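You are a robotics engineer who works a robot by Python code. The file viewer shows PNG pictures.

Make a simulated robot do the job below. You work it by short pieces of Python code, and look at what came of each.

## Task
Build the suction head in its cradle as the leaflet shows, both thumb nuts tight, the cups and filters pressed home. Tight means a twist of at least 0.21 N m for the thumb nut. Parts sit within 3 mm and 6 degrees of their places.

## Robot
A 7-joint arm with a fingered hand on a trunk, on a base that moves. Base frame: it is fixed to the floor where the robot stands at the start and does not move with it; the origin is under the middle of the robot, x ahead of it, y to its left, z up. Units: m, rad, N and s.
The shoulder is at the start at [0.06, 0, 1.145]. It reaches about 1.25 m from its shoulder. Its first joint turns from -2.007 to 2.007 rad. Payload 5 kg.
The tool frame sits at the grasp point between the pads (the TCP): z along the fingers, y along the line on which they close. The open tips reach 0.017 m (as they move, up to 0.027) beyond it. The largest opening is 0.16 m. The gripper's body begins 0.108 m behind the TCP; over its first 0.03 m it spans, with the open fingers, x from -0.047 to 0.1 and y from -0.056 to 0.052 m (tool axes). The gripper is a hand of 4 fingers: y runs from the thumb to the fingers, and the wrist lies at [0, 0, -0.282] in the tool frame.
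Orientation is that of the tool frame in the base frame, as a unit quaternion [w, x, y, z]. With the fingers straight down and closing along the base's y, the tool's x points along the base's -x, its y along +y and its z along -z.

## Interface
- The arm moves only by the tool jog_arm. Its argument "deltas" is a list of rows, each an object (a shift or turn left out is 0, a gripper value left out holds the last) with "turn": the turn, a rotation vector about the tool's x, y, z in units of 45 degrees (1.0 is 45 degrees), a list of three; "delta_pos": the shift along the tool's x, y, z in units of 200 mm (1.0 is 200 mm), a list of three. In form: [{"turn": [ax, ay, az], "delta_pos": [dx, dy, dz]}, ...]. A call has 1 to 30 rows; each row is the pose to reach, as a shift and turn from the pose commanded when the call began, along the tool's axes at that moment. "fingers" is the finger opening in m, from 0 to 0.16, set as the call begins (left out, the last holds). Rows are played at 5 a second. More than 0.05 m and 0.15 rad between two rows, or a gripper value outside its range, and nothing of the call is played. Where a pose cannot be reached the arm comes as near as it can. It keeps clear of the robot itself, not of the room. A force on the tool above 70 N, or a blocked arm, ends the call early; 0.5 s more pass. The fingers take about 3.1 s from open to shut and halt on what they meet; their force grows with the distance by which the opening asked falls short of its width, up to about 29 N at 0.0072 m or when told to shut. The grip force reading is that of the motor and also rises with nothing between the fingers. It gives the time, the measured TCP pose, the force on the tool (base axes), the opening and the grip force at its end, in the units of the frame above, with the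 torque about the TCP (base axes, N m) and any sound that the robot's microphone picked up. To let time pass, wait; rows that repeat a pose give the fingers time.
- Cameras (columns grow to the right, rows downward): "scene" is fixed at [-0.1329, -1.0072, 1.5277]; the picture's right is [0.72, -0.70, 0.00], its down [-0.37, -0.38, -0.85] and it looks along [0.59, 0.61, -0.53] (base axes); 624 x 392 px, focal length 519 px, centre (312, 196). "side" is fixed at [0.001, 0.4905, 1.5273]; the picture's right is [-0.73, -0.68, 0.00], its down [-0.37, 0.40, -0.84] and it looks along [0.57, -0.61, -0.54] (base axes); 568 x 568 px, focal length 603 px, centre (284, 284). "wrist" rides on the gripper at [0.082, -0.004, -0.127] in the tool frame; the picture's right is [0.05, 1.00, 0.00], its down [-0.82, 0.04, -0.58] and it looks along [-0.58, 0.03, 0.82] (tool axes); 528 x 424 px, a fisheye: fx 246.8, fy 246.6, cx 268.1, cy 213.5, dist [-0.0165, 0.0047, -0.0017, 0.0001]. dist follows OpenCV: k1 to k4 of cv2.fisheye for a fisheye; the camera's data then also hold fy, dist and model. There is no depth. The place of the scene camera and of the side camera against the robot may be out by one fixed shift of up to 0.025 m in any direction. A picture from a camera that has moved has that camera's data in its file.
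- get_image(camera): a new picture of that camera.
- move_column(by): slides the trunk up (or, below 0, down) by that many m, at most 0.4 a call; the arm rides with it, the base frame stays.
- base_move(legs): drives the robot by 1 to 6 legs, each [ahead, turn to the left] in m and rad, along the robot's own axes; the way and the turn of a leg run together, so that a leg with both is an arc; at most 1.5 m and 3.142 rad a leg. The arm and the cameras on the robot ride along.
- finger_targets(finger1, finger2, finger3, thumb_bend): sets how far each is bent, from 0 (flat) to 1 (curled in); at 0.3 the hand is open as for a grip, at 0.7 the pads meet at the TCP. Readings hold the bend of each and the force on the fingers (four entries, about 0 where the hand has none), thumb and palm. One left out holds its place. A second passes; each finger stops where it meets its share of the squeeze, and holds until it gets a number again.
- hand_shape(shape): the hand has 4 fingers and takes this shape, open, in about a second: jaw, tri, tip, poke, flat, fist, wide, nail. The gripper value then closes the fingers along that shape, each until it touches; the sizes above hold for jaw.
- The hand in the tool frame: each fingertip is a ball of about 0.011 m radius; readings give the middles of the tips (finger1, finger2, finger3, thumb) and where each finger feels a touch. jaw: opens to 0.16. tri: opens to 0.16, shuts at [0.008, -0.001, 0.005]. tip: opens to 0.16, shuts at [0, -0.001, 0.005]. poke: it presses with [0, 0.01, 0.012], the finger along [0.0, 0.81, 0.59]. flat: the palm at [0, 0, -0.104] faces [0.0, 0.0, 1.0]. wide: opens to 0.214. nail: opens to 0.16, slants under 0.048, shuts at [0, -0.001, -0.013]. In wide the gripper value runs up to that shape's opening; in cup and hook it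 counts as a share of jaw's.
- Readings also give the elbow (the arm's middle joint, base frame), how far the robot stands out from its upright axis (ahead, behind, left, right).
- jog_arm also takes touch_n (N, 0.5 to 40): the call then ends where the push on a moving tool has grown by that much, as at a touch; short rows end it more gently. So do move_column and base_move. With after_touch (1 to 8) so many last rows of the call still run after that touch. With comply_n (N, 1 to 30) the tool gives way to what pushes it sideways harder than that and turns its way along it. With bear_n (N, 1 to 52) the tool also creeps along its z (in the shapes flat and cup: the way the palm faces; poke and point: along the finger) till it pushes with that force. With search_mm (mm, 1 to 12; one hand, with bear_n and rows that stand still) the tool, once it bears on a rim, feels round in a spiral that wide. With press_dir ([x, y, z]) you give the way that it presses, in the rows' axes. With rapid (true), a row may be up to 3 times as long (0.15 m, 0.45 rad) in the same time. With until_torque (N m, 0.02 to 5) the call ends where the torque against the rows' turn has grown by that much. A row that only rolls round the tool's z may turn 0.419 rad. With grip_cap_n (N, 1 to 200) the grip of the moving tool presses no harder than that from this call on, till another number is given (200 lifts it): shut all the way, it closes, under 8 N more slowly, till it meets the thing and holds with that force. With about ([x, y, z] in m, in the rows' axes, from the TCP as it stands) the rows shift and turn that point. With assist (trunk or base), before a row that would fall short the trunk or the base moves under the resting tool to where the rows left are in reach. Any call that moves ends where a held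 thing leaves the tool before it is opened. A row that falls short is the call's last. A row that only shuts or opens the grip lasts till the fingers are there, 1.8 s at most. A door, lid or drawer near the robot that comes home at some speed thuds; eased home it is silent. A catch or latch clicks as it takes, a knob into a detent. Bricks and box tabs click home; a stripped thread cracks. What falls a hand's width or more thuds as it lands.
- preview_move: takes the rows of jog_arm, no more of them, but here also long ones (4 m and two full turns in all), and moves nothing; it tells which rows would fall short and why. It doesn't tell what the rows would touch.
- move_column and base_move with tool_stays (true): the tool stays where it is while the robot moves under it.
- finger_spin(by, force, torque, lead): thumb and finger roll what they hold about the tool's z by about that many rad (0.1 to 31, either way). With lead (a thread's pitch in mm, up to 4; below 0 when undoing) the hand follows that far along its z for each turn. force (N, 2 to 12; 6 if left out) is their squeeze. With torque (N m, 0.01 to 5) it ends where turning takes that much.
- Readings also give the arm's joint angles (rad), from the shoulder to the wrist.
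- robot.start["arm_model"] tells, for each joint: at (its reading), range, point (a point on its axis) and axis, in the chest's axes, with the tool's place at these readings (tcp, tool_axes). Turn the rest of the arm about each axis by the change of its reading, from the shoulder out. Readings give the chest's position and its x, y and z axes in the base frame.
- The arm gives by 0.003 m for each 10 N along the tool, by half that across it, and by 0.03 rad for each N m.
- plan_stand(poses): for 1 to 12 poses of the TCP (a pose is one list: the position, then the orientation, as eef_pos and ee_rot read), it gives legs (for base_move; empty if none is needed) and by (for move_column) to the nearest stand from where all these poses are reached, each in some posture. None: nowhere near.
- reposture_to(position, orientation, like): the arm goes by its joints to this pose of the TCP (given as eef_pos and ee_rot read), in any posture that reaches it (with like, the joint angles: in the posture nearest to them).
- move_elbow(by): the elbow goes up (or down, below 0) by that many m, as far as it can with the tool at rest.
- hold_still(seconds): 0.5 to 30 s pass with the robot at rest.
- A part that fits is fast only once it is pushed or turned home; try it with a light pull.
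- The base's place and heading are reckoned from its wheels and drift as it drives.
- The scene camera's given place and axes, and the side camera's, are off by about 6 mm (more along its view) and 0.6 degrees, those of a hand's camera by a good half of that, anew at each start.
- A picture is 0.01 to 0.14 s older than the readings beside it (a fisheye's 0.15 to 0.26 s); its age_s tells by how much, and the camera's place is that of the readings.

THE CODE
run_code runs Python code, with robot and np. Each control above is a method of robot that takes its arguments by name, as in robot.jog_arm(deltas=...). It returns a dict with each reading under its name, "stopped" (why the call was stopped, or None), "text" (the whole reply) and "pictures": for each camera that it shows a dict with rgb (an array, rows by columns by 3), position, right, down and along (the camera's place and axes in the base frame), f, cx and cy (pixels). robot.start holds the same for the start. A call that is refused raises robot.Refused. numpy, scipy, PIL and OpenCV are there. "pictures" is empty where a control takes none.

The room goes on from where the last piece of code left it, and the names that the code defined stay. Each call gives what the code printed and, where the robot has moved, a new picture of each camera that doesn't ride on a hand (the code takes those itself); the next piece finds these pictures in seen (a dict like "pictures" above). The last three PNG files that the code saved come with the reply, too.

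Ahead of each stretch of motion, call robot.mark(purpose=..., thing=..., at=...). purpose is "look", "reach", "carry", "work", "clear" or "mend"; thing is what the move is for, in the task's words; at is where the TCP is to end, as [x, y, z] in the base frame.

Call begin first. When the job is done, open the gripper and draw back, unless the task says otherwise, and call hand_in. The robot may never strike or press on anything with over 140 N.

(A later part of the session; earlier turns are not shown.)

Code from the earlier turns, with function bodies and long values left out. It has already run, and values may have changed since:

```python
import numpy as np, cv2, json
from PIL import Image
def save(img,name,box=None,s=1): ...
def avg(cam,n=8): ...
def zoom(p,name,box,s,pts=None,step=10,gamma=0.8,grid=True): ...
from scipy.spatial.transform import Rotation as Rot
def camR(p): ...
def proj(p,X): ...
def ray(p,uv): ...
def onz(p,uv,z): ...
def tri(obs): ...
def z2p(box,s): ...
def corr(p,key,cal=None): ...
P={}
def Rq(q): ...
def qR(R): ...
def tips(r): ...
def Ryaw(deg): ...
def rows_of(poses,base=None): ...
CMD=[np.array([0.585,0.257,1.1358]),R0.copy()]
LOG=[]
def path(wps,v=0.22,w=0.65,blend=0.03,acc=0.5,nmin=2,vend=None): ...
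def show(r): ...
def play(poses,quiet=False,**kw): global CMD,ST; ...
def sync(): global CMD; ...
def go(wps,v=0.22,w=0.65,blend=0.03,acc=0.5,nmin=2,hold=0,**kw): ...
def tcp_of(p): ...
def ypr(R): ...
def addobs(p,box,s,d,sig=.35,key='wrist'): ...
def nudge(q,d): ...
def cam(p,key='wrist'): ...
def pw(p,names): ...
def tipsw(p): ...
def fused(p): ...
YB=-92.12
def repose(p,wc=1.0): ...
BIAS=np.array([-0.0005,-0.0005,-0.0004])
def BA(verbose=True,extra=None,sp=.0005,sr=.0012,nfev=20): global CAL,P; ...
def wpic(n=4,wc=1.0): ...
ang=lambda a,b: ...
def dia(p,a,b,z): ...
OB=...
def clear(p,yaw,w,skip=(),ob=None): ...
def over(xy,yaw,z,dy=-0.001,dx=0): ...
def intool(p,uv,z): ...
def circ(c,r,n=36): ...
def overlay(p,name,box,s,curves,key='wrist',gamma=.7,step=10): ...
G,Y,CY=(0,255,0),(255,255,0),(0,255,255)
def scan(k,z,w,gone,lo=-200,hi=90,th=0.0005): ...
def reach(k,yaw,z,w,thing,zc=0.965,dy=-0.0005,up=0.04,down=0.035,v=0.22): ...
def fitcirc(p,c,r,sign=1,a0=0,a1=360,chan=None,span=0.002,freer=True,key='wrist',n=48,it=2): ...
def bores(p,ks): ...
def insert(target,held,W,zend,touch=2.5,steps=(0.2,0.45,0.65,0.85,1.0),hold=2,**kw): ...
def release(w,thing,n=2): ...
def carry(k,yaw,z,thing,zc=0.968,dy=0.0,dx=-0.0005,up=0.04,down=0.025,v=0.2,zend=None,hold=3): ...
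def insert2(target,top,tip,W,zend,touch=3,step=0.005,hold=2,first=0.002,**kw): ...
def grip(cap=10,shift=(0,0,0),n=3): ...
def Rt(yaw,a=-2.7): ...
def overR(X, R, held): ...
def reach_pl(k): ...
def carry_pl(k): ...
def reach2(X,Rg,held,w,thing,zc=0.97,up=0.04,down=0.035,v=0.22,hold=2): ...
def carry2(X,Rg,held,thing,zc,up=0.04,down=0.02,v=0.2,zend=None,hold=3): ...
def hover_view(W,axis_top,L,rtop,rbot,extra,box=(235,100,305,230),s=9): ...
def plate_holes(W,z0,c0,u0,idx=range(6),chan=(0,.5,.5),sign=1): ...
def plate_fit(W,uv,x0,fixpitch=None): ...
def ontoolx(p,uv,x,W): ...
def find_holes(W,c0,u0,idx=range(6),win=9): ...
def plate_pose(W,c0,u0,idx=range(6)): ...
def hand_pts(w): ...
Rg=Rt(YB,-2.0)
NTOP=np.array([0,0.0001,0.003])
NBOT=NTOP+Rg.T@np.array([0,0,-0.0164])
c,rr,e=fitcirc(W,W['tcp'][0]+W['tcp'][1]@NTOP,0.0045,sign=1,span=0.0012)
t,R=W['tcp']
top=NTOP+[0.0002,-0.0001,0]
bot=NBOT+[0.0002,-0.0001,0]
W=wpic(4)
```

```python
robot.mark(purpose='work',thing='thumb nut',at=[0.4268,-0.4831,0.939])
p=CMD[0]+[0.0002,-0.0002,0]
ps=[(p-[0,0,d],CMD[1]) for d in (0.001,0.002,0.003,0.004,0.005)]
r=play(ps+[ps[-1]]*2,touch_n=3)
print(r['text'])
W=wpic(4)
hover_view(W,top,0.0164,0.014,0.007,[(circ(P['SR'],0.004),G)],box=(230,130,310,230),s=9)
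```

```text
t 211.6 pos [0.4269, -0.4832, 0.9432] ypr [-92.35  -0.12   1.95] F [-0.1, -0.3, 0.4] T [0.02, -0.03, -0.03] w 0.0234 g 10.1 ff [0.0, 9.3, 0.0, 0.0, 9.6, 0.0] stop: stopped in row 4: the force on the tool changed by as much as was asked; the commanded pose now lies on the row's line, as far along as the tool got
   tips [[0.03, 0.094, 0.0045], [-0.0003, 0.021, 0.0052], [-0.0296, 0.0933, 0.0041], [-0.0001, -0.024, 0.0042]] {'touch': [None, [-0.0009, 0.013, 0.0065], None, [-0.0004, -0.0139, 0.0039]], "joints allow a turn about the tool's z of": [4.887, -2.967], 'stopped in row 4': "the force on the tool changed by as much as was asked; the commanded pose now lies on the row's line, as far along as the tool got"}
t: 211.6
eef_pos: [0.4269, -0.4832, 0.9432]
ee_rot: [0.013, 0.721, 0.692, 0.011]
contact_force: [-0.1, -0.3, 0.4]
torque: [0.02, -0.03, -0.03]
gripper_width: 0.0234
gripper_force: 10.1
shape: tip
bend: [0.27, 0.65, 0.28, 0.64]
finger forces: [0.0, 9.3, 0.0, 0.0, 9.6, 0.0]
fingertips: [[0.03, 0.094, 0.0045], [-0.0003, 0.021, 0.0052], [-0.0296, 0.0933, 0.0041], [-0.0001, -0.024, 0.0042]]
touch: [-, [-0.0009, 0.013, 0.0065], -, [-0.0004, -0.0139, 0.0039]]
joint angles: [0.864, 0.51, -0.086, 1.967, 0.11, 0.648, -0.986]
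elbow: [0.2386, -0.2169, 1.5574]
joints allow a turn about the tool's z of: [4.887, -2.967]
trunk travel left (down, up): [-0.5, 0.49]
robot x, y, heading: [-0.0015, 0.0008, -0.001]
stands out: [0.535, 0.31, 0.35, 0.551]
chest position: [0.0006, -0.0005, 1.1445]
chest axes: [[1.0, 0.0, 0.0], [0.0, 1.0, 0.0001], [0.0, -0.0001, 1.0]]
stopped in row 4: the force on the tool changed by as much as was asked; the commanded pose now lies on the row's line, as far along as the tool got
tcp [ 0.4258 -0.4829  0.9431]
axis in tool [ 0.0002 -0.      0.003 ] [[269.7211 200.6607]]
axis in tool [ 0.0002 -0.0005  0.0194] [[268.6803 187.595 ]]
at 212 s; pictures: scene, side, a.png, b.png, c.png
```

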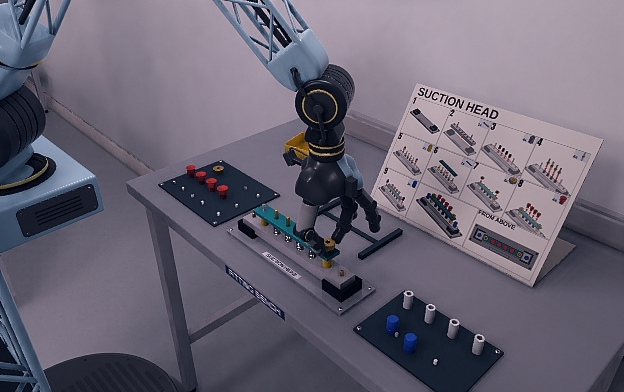

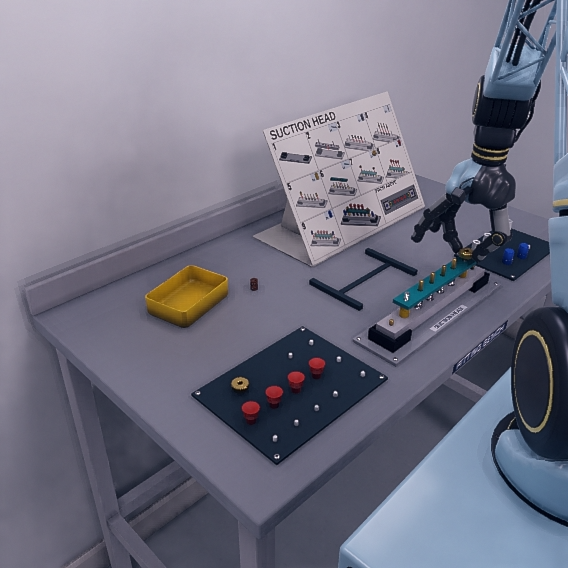

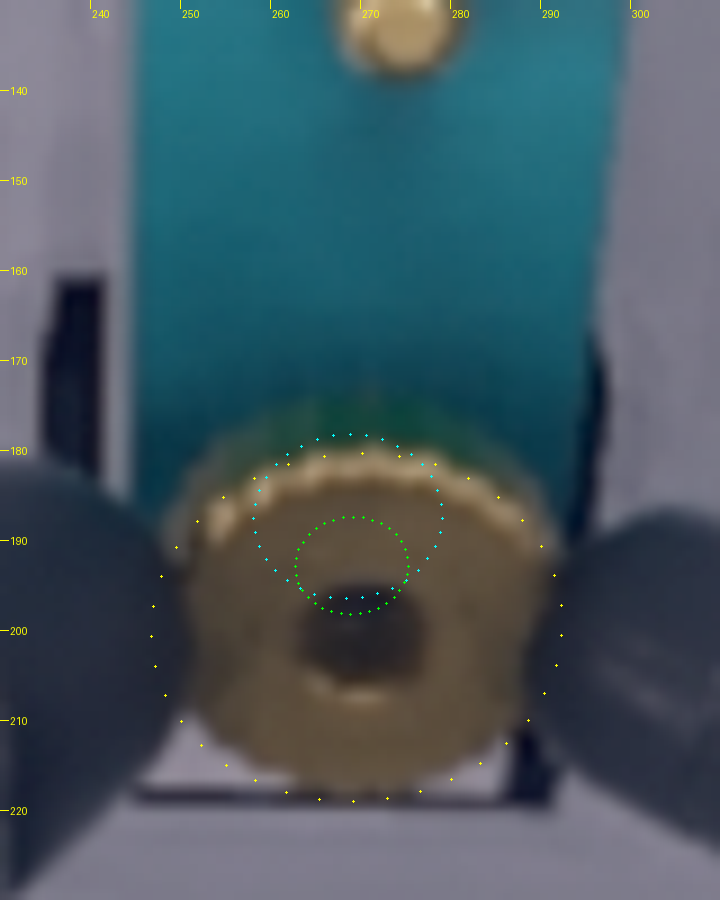

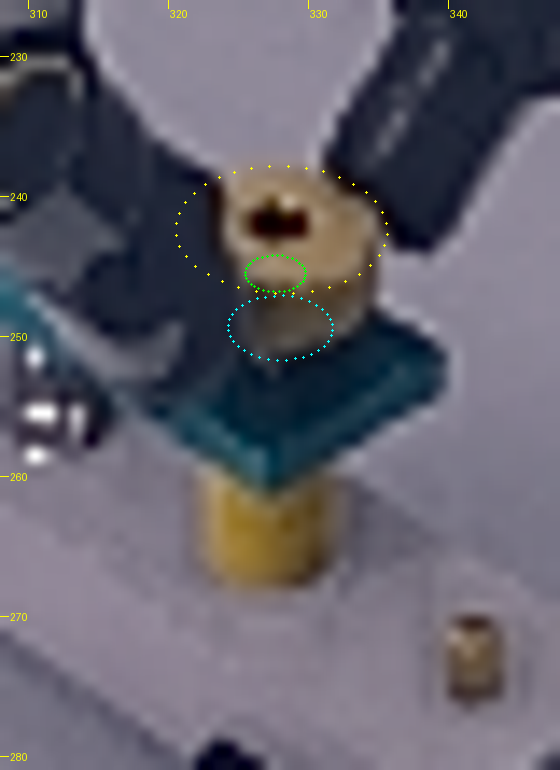

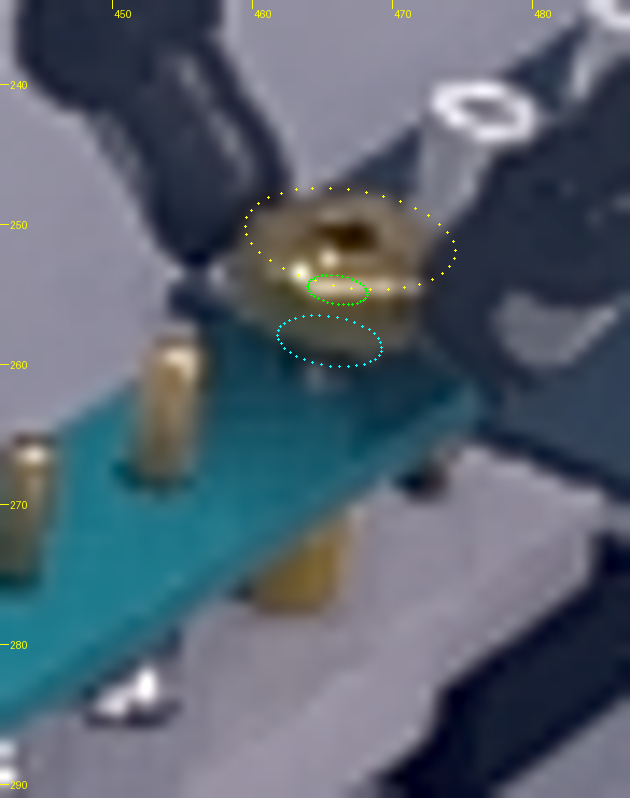

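```python
W0=W
robot.mark(purpose='work',thing='thumb nut',at=[0.4268,-0.4831,0.939])
r=robot.finger_spin(by=9.4,force=6,torque=0.27,lead=1.25); ST=r; sync(); print(r['text'])
W=wpic(4)
hover_view(W,top,0.0164,0.014,0.007,[(circ(P['SR'],0.004),G)],box=(230,130,310,230),s=9)
```

```text
t: 254.3
eef_pos: [0.4271, -0.4807, 0.9443]
ee_rot: [0.0, 0.998, 0.058, 0.017]
contact_force: [0.5, 1.0, 1.3]
mean force: [-0.16, 0.5, 0.5]
torque: [0.02, 0.0, 0.07]
gripper_width: 0.0504
gripper_force: 5.9
shape: tip
bend: [0.27, 0.64, 0.26, 0.51]
finger forces: [0.0, 4.6, 0.0, 0.0, 4.8, 0.0]
fingertips: [[0.03, 0.094, 0.0045], [-0.0002, 0.0223, 0.0062], [-0.03, 0.0954, 0.0052], [0.0001, -0.0511, 0.0036]]
touch: [-, [-0.0019, 0.0146, 0.0071], -, [0.0049, -0.0427, 0.0081]]
joint angles: [0.634, 0.534, -0.372, 1.967, 0.344, 0.682, 0.229]
elbow: [0.2855, -0.1855, 1.5534]
trunk travel left (down, up): [-0.5, 0.49]
robot x, y, heading: [-0.0015, 0.0008, -0.001]
stands out: [0.528, 0.31, 0.35, 0.593]
chest position: [0.0006, -0.0005, 1.1445]
chest axes: [[1.0, 0.0, 0.0], [0.0, 1.0, 0.0001], [0.0, -0.0001, 1.0]]
fingers rolled: 7.679
strokes: 3
stopped: the grip shut on nothing
tcp [ 0.4265 -0.4801  0.9444]
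axis in tool [ 0.0002 -0.      0.003 ] [[269.7211 200.6607]]
axis in tool [-0.0003 -0.      0.0194] [[269.3772 188.39  ]]
at 255 s; pictures: scene, side, a.png, b.png, c.png
```

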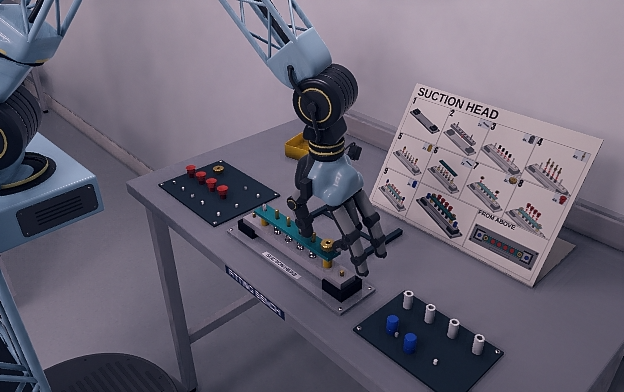

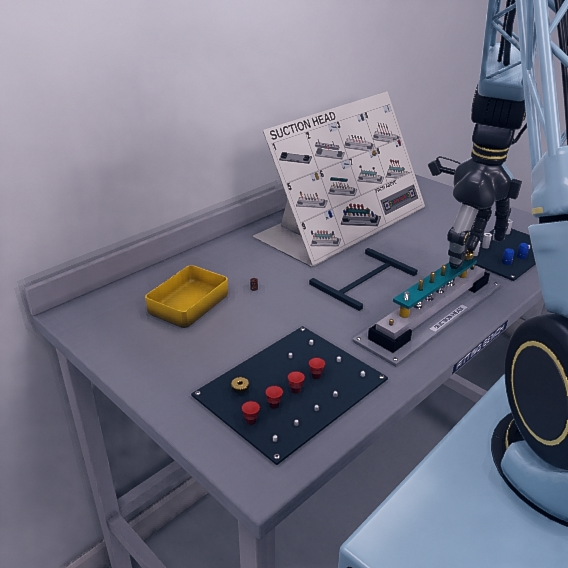

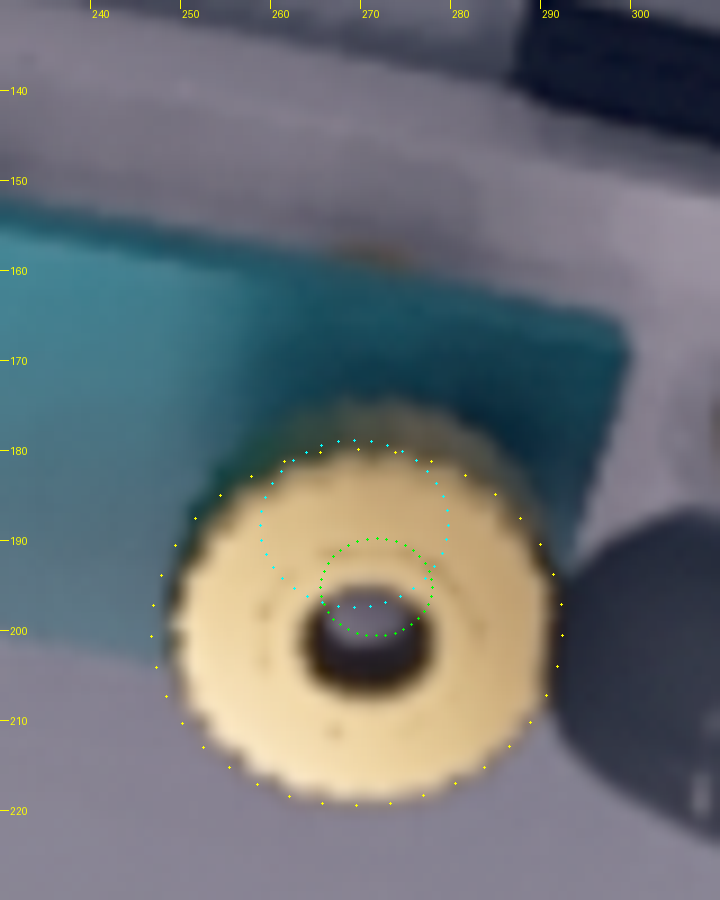

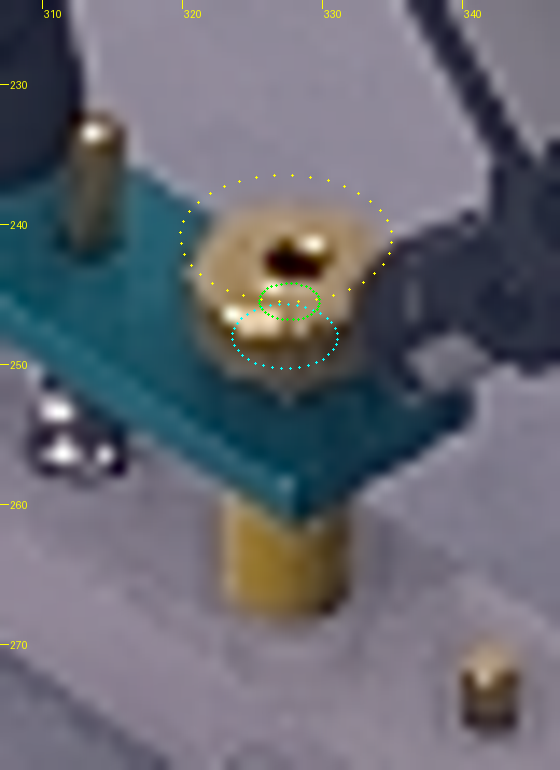

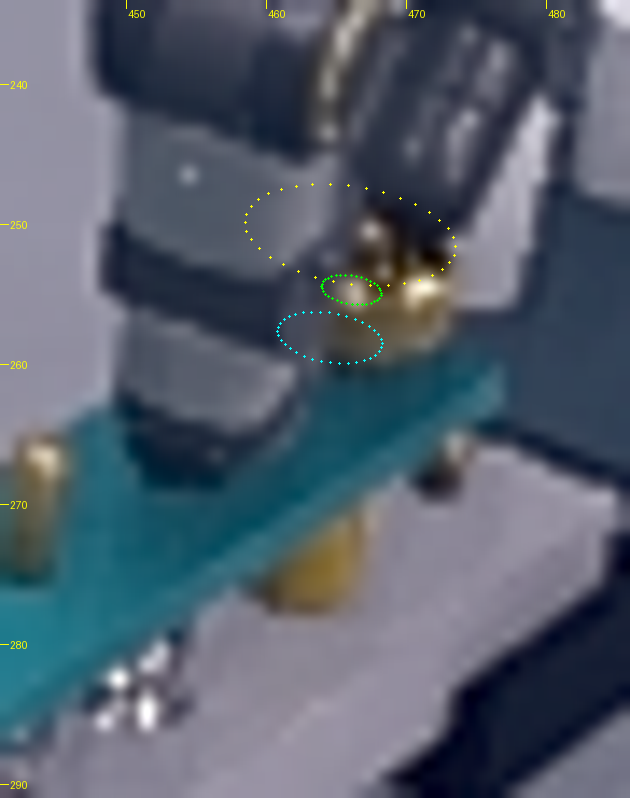

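```python
Image.fromarray(W['rgb']).resize((1056,848),Image.BICUBIC).save('a.png')
SC=avg('scene',4); SD=avg('side',4)
zoom(SC,'b.png',(230,170,400,320),6)
zoom(SD,'c.png',(380,200,520,350),6)
print(ypr(CMD[1]))
t,R=W['tcp']
for k in ['H4','H3','SR','NR']: print(k,R.T@(P[k]*[1,1,0]+[0,0,0.935]-t))
```

```text
[-173.3459    1.9452    0.1131]
H4 [ 0.0052 -0.04    0.0095]
H3 [ 0.0108 -0.0756  0.0096]
SR [-0.0012  0.0016  0.0094]
NR [-0.0066  0.0392  0.0093]
at 258 s; pictures: a.png, b.png, c.png
```

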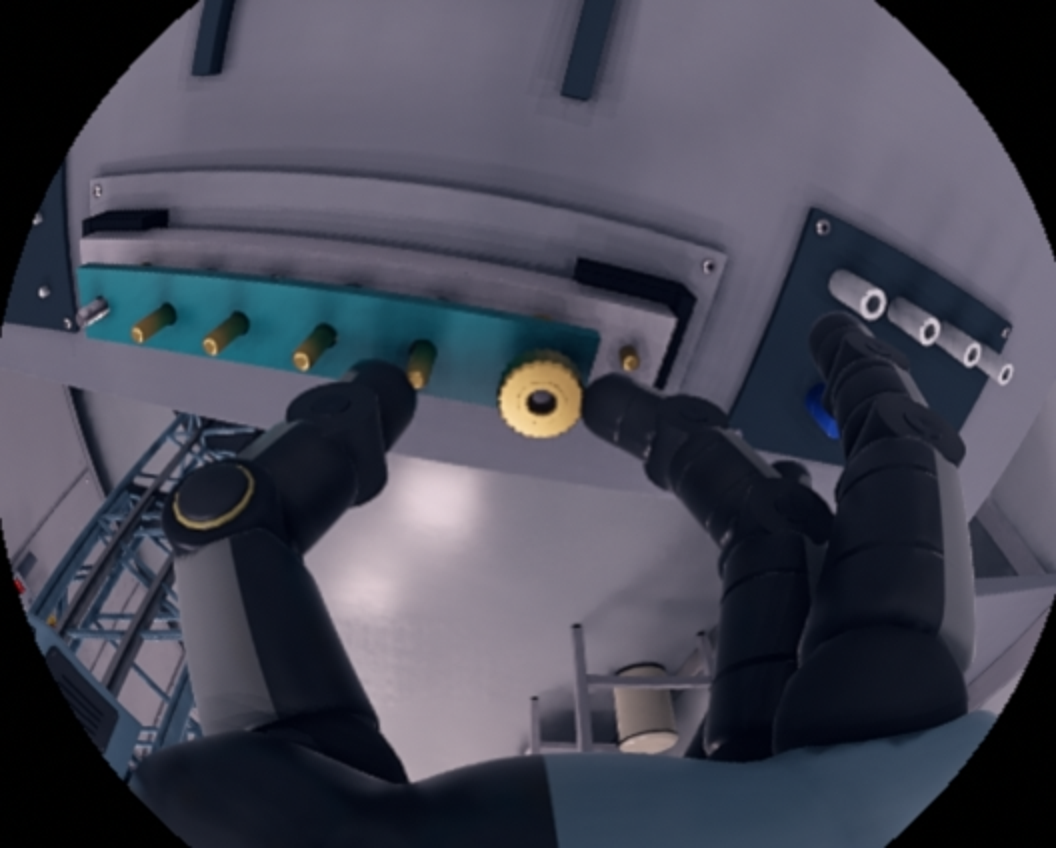

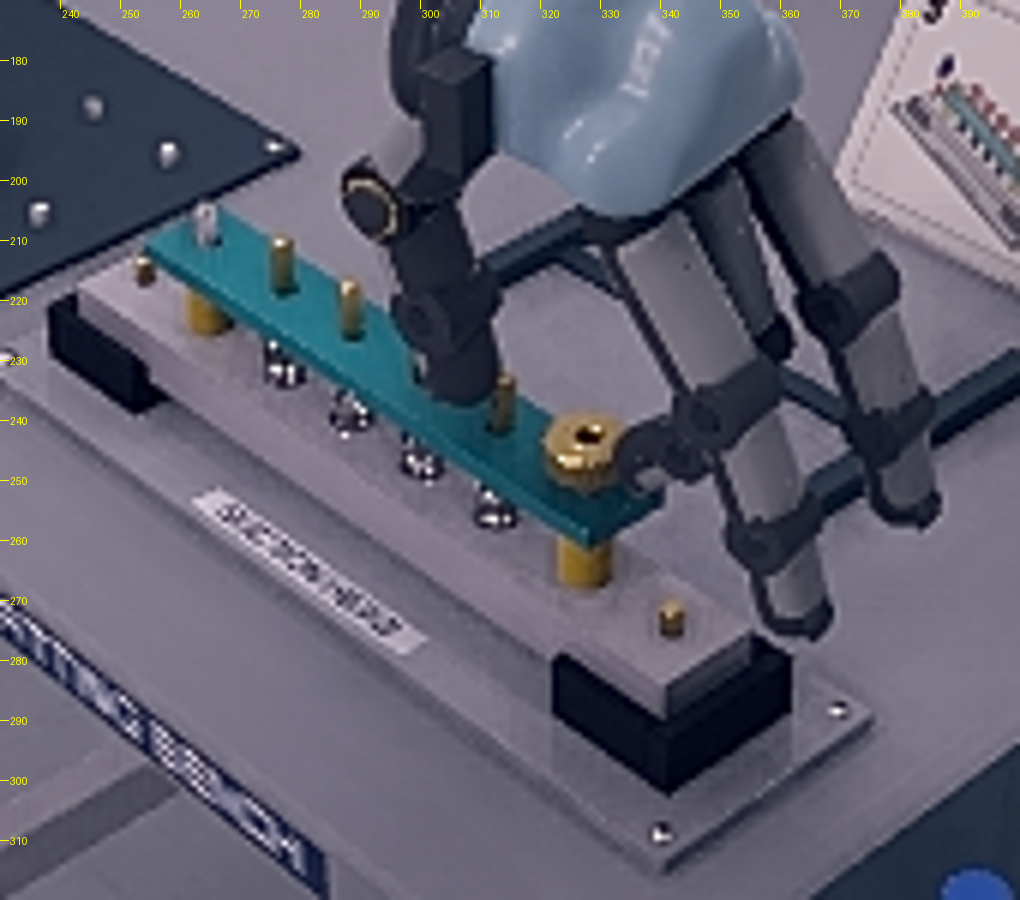

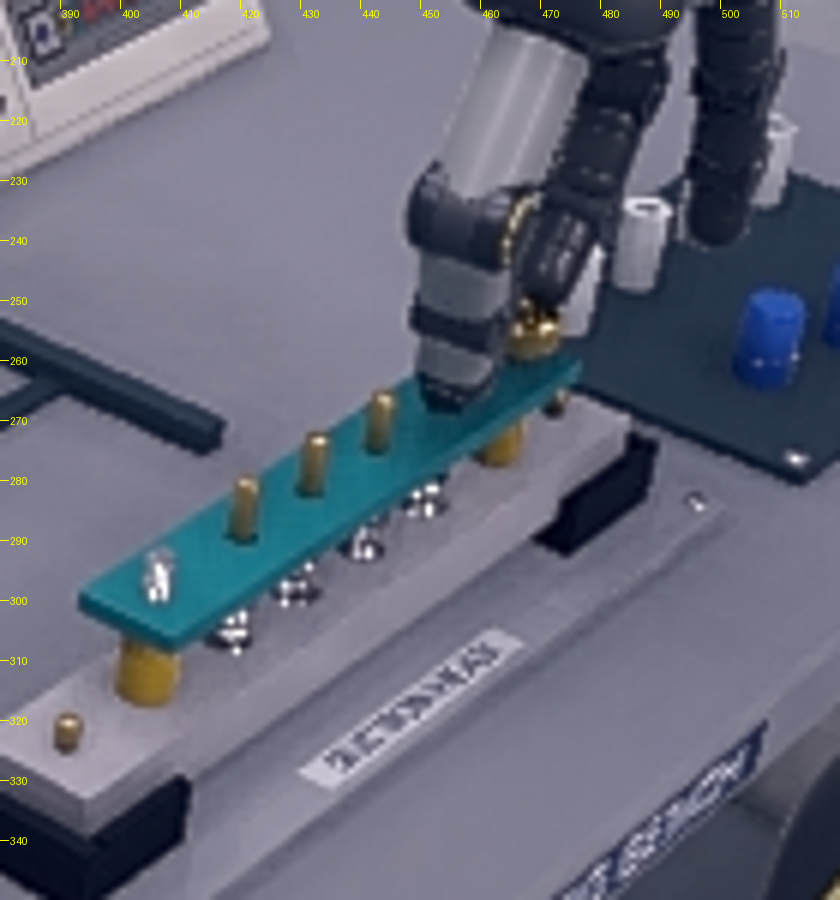

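```python
AX=np.array([0.4263,-0.4824]); ECC=np.array([0,-0.0006,0])
def nutpose(yaw,z):
    R=Ryaw(yaw); return (np.r_[AX,z]-R@ECC-BIAS,R)
robot.mark(purpose='mend',thing='thumb nut',at=[AX[0],AX[1],0.9405])
ps=[(CMD[0].copy(),CMD[1].copy())]+path([nutpose(-142,0.9435)],w=0.65,acc=0.8)
r=play(ps,fingers=0.082)
def rollrows(deg,dz=0,pre=1,hold=0,maxstep=23.0):
    n=3
    while True:
        u=np.arange(1,n+1)/n; vel=np.minimum(1,np.minimum((np.arange(n)+.75)/2,(n-np.arange(n)-.25)/2)); s=np.cumsum(vel)/vel.sum()
        if abs(deg)*np.diff(np.r_[0,s]).max()<=maxstep: break
        n+=1
    rows=[{'turn':[0,0,0],'delta_pos':[0,0,0]}]*pre+[{'turn':[0,0,float(deg*x/45)],'delta_pos':[0,0,float(dz*x/0.2)]} for x in s]
    return rows+[rows[-1]]*hold
def roll(deg,dz=0,pre=1,hold=0,maxstep=23.0,quiet=False,**kw):
    """turn clockwise from above (deg>0) about the nut's axis, sinking by dz"""
    global ST,CMD
    r=robot.jog_arm(deltas=rollrows(deg,dz,pre,hold,maxstep),about=ECC.tolist(),**kw); ST=r; LOG.append(r['text'])
    if r['stopped']: sync()
    else:
        c=CMD[0]+CMD[1]@(ECC+[0,0,dz]); R=CMD[1]@Rot.from_euler('z',deg,degrees=True).as_matrix(); CMD=[c-R@ECC,R]
    if not quiet: print('t',r['t'],r['eef_pos'],np.round(ypr(Rq(r['ee_rot'])),1),'F',r['contact_force'],r.get('mean force'),'T',r['torque'],'w',r['gripper_width'],'ff',r['finger forces'],'touch',r.get('touch'),'stop',r['stopped'],[ (k,r[k]) for k in r if 'sound' in k or 'hear' in k])
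    return r
print(rollrows(-108,0.003,pre=0))
if not r['stopped']:
    r=roll(-108,0.003,pre=0,hold=2,fingers=0.036)
W=wpic(3); Image.fromarray(W['rgb']).resize((1056,848),Image.BICUBIC).save('a.png')
zoom(W,'b.png',(208,150,328,250),7)
t,R=W['tcp']; print(t, R.T@(P['SR']-t))
```

```text
t 260.6 pos [0.4254, -0.4824, 0.943] ypr [-141.83   -0.15    0.07] F [-1.0, -0.6, 0.1] T [0.0, -0.02, -0.01] w 0.0818 g 0.0 ff [0.1, 0.0, 0.0, 0.1, 0.0, 0.1] stop: None
   tips [[0.0308, 0.1254, -0.0149], [-0.0003, 0.0516, 0.006], [-0.0301, 0.1233, -0.0132], [0.0002, -0.0535, 0.0038]] {"joints allow a turn about the tool's z of": [4.014, -3.84]}
[{'turn': [0, 0, -0.16363636363636364], 'delta_pos': [0, 0, 0.0010227272727272726]}, {'turn': [0, 0, -0.5454545454545454], 'delta_pos': [0, 0, 0.0034090909090909085]}, {'turn': [0, 0, -0.9818181818181819], 'delta_pos': [0, 0, 0.006136363636363637]}, {'turn': [0, 0, -1.4181818181818182], 'delta_pos': [0, 0, 0.008863636363636363]}, {'turn': [0, 0, -1.8545454545454545], 'delta_pos': [0, 0, 0.011590909090909091]}, {'turn': [0, 0, -2.2363636363636363], 'delta_pos': [0, 0, 0.013977272727272727]}, {'turn': [0, 0, -2.4], 'delta_pos': [0, 0, 0.015]}]
t 262.8 [0.4275, -0.4807, 0.9398] [-33.8  -0.2  -0.3] F [0.7, 0.6, -0.7] [0.06, -0.05, 0.13] T [0.0, -0.03, 0.0] w 0.0366 ff [0.1, 0.1, 0.1, 0.0, 0.1, 0.1] touch None stop None []
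[ 0.427  -0.4814  0.9403] [ 0.0008 -0.001   0.008 ]
at 263 s; pictures: scene, side, a.png, b.png
```

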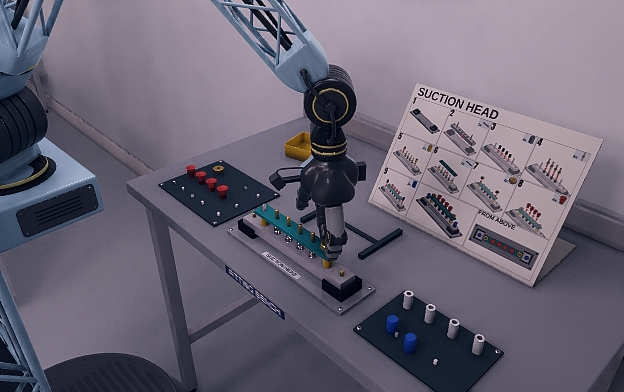

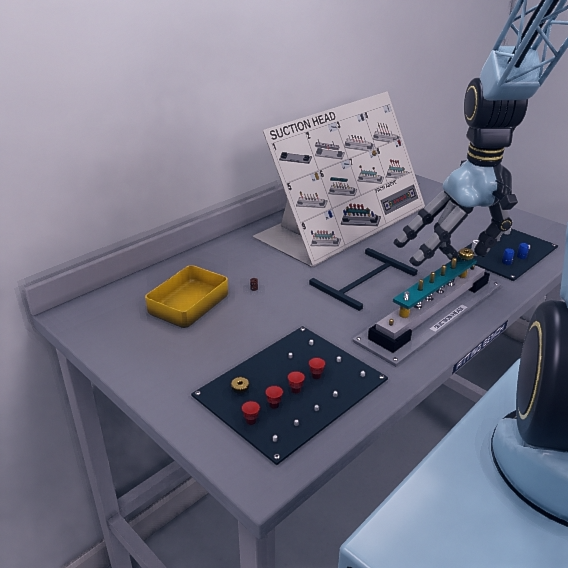

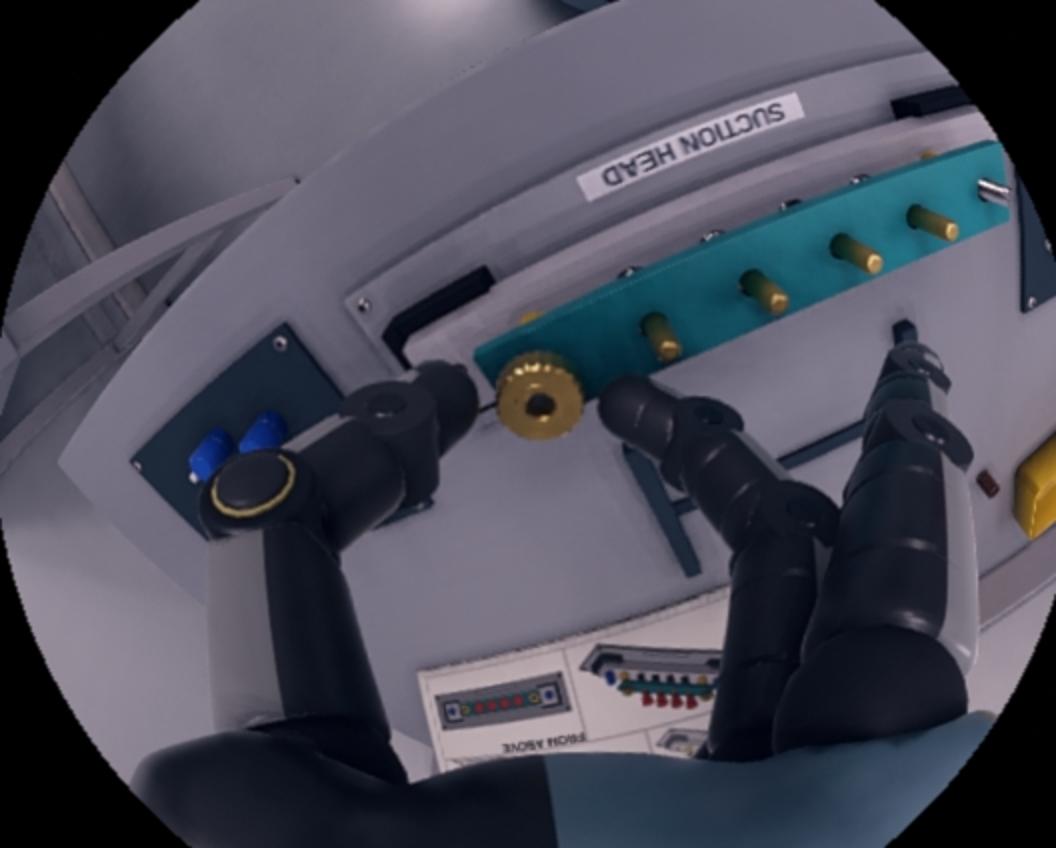

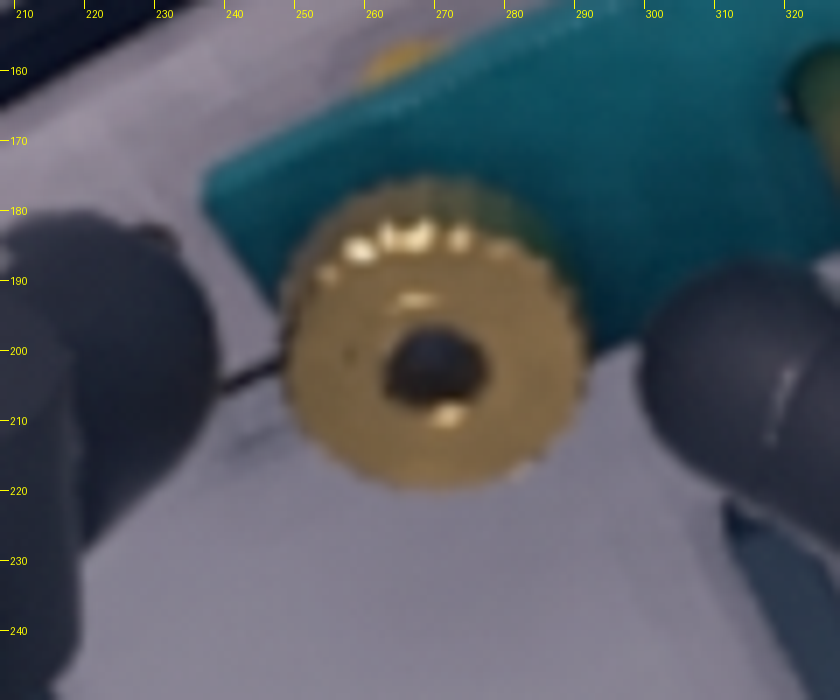

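```python
robot.mark(purpose='work',thing='thumb nut',at=[AX[0],AX[1],0.9395])
r=roll(116,0.0005,pre=1,hold=1,fingers=0.0,grip_cap_n=8,until_torque=0.15)
print(r['text'])
W=wpic(3); Image.fromarray(W['rgb']).resize((1056,848),Image.BICUBIC).save('a.png')
zoom(W,'b.png',(208,150,328,250),7)
```

```text
t 265.7 [0.4261, -0.4819, 0.9396] [-150.1   -0.3    0.2] F [-1.3, -0.1, 0.2] None T [-0.03, -0.01, 0.04] w 0.024 ff [0.0, 6.6, 0.1, 0.0, 7.6, 0.1] touch [None, [0.0006, 0.0137, 0.0063], None, [-0.0005, -0.015, 0.0044]] stop None []
t: 265.7
eef_pos: [0.4261, -0.4819, 0.9396]
ee_rot: [0.002, 0.966, 0.258, -0.002]
contact_force: [-1.3, -0.1, 0.2]
torque: [-0.03, -0.01, 0.04]
gripper_width: 0.024
gripper_force: 8.2
shape: tip
bend: [0.23, 0.65, 0.26, 0.63]
finger forces: [0.0, 6.6, 0.1, 0.0, 7.6, 0.1]
fingertips: [[0.0308, 0.0997, 0.0027], [-0.0011, 0.0215, 0.0058], [-0.0299, 0.0947, 0.0055], [0.0005, -0.0248, 0.0037]]
touch: [-, [0.0006, 0.0137, 0.0063], -, [-0.0005, -0.015, 0.0044]]
joint angles: [0.681, 0.539, -0.298, 1.951, 0.234, 0.682, -0.072]
elbow: [0.2784, -0.1923, 1.5533]
joints allow a turn about the tool's z of: [3.84, -4.014]
trunk travel left (down, up): [-0.5, 0.49]
robot x, y, heading: [-0.0015, 0.0008, -0.001]
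stands out: [0.522, 0.31, 0.35, 0.597]
chest position: [0.0007, -0.0004, 1.1445]
chest axes: [[1.0, -0.0001, -0.0001], [0.0001, 1.0, 0.0], [0.0001, 0.0, 1.0]]
at 266 s; pictures: scene, side, a.png, b.png
```

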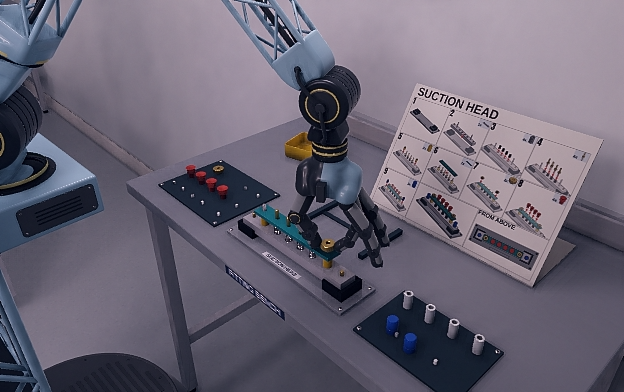

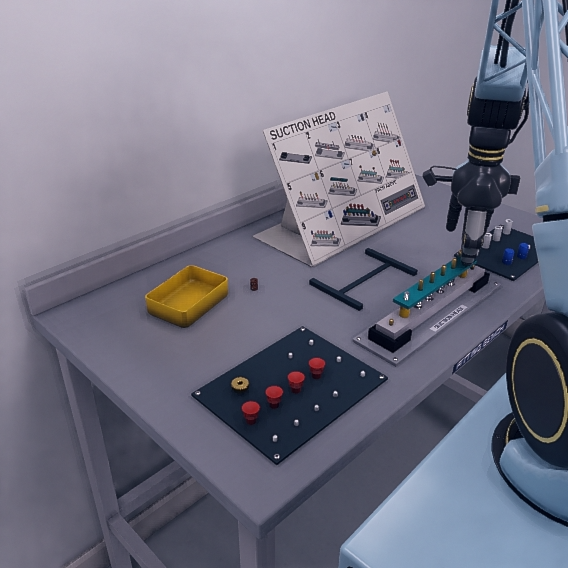

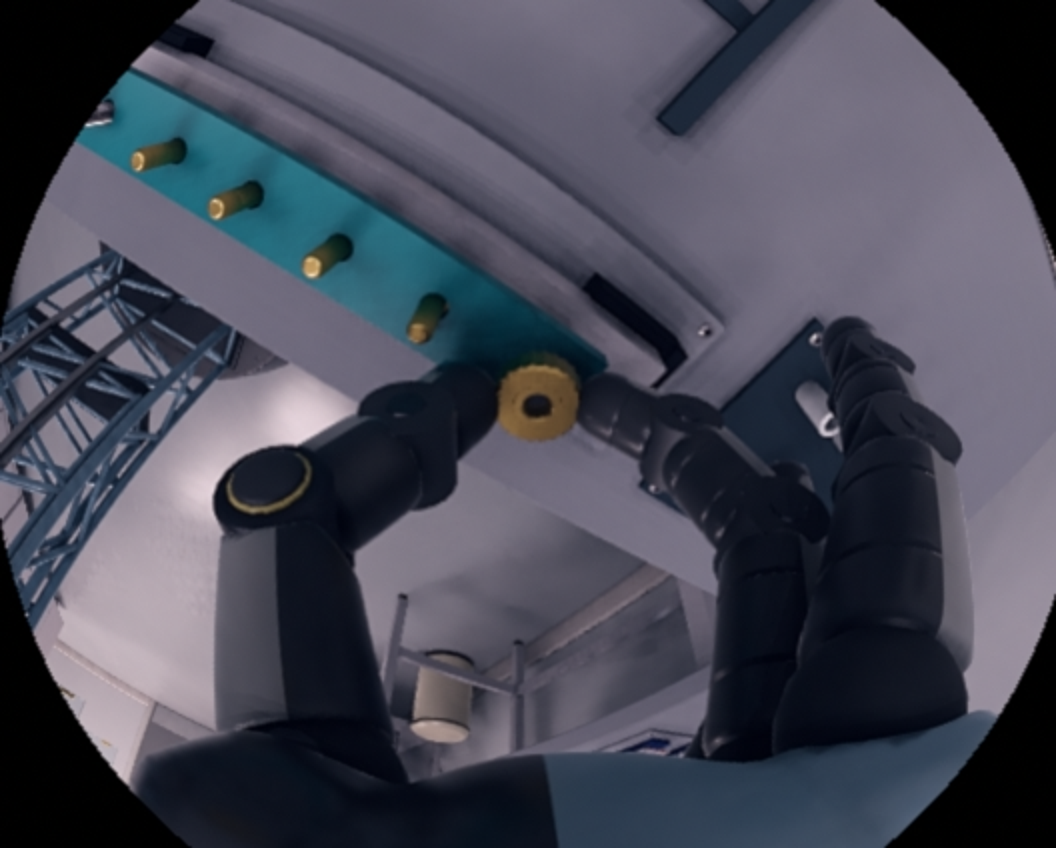

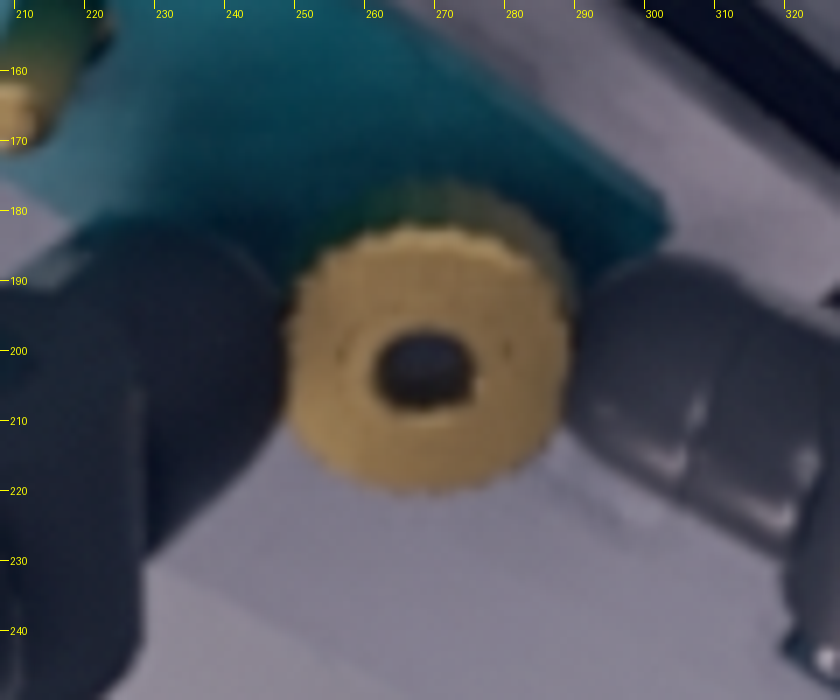

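```python
def holepx(W):
    t,R=W['tcp']; c,rr,e=fitcirc(W,t+R@np.array([0,0,0.002]),0.0045,sign=1,span=0.0015); return np.round(proj(cam(W),c)[0],2),round(rr*1000,2)
def stroke(deg=116,dz=0.0003,cap=8,ut=0.15):
    r=roll(-deg,0,pre=1,fingers=0.036,quiet=True)
    if r['stopped']: print('return stopped',r['text']); return r
    return roll(deg,dz,pre=1,hold=0,fingers=0.0,grip_cap_n=cap,until_torque=ut)
print(holepx(W))
for i in range(3):
    r=stroke()
    W=wpic(2); print(holepx(W))
    if r['stopped']: break
zoom(W,'b.png',(208,150,328,250),7)
SC=avg('scene',4); zoom(SC,'a.png',(300,220,360,280),12)
```

```text
(array([268.6 , 203.33]), np.float64(4.49))
t 271.2 [0.4263, -0.4822, 0.9402] [-150.    -0.     0.5] F [-1.1, 1.0, 0.8] None T [-0.01, 0.03, -0.02] w 0.0237 ff [0.0, 7.3, 0.1, 0.0, 8.4, 0.1] touch [None, [-0.0003, 0.0135, 0.0063], None, [-0.0001, -0.015, 0.0041]] stop None []
(array([269.24, 202.46]), np.float64(4.48))
t 276.7 [0.4263, -0.4821, 0.9386] [-150.1    0.     0. ] F [0.3, 0.5, 0.4] None T [-0.01, 0.0, 0.02] w 0.0226 ff [0.0, 7.5, 0.0, 0.0, 7.9, 0.0] touch [None, [-0.0004, 0.0134, 0.0065], None, [0.0005, -0.0139, 0.0042]] stop None []
(array([268.93, 202.91]), np.float64(4.45))
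t 282.6 [0.4261, -0.4837, 0.94] [-150.1    0.1    0.1] F [-1.1, 0.5, -0.6] None T [0.03, -0.05, 0.02] w 0.0224 ff [0.1, 7.8, 0.1, 0.0, 8.4, 0.0] touch [None, [-0.0017, 0.0134, 0.0059], None, [0.002, -0.0153, 0.0042]] stop None []
(array([268.55, 202.74]), np.float64(4.45))
at 283 s; pictures: scene, side, b.png, a.png
```

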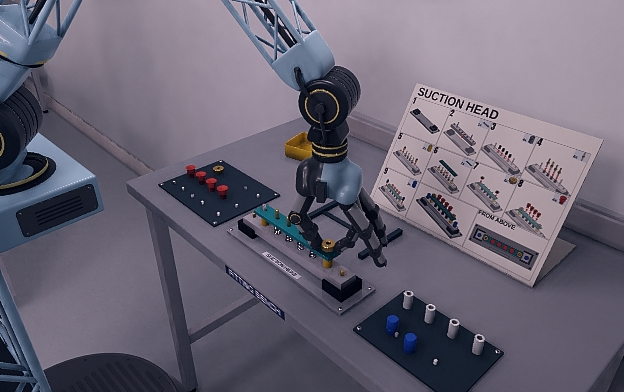

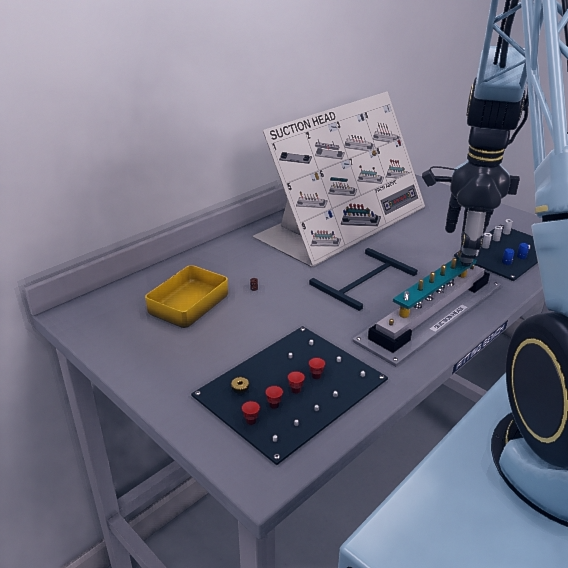

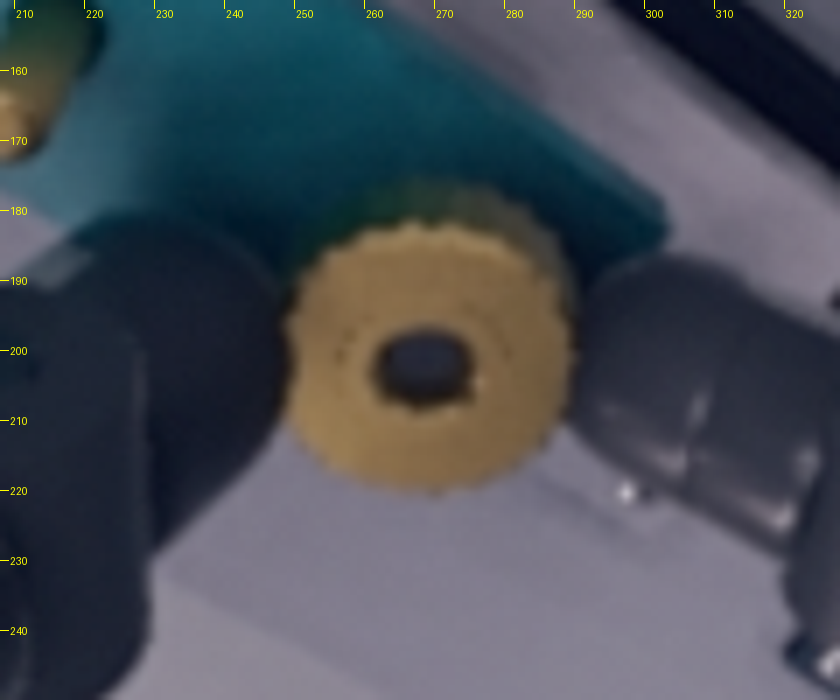

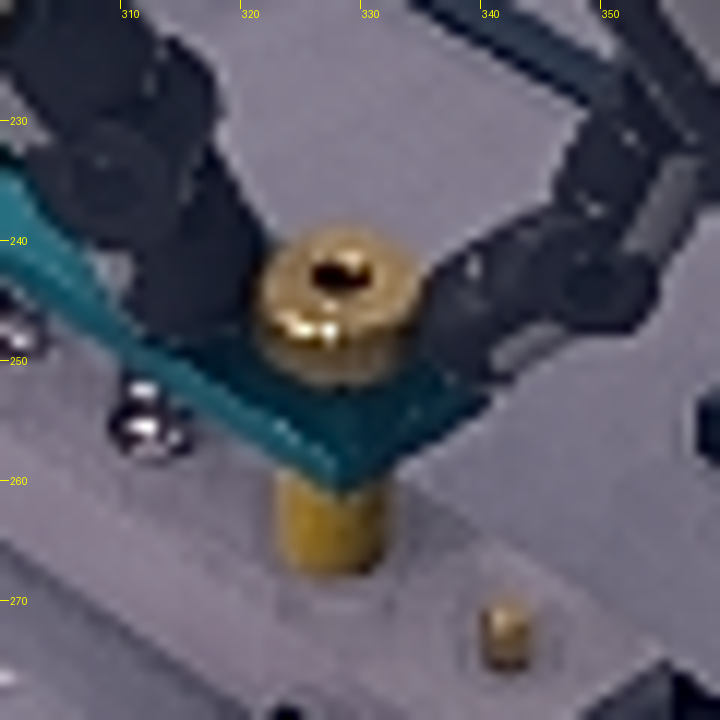

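```python
for i in range(4):
    r=stroke()
    W=wpic(2); print(holepx(W),CMD[0]+BIAS)
    if r['stopped']: break
zoom(W,'b.png',(208,150,328,250),7)
SC=avg('scene',4); zoom(SC,'a.png',(300,220,360,280),12)
```

```text
t 288.4 [0.4255, -0.4823, 0.9382] [-150.    -0.2    0.2] F [0.7, 2.8, 0.4] None T [0.02, -0.01, 0.01] w 0.0233 ff [0.0, 7.6, 0.0, 0.1, 8.8, 0.1] touch [None, [-0.0006, 0.013, 0.006], None, [0.0015, -0.015, 0.0043]] stop None []
(array([269.1 , 202.83]), np.float64(4.4)) [ 0.4266 -0.4829  0.9388]
t 293.9 [0.427, -0.4841, 0.9383] [-149.7   -0.1   -0. ] F [-0.2, 0.9, -0.3] None T [-0.01, -0.04, 0.05] w 0.0242 ff [0.0, 6.3, 0.1, 0.0, 7.4, 0.0] touch [None, [0.0001, 0.0124, 0.0057], None, [-0.0004, -0.0149, 0.0043]] stop None []
(array([269.3 , 203.64]), np.float64(4.45)) [ 0.4266 -0.4829  0.9385]
t 299.7 [0.426, -0.4826, 0.9376] [-150.    0.    0.] F [-0.4, 0.6, 0.1] None T [-0.01, -0.03, 0.02] w 0.0241 ff [0.1, 6.5, 0.0, 0.0, 7.1, 0.0] touch [None, [0.0006, 0.013, 0.0058], None, [0.0003, -0.0138, 0.0038]] stop None []
(array([269.11, 202.32]), np.float64(4.46)) [ 0.4266 -0.4829  0.9382]
t 305.5 [0.425, -0.4817, 0.9383] [-150.     0.     0.4] F [-0.6, 0.7, 0.5] None T [0.02, 0.01, 0.0] w 0.0233 ff [0.0, 7.0, 0.1, 0.0, 7.7, 0.0] touch [None, [-0.0008, 0.0127, 0.0058], None, [0.0013, -0.0143, 0.0042]] stop None []
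(array([269.69, 201.98]), np.float64(4.4)) [ 0.4266 -0.4829  0.9379]
at 305 s; pictures: scene, side, b.png, a.png
```

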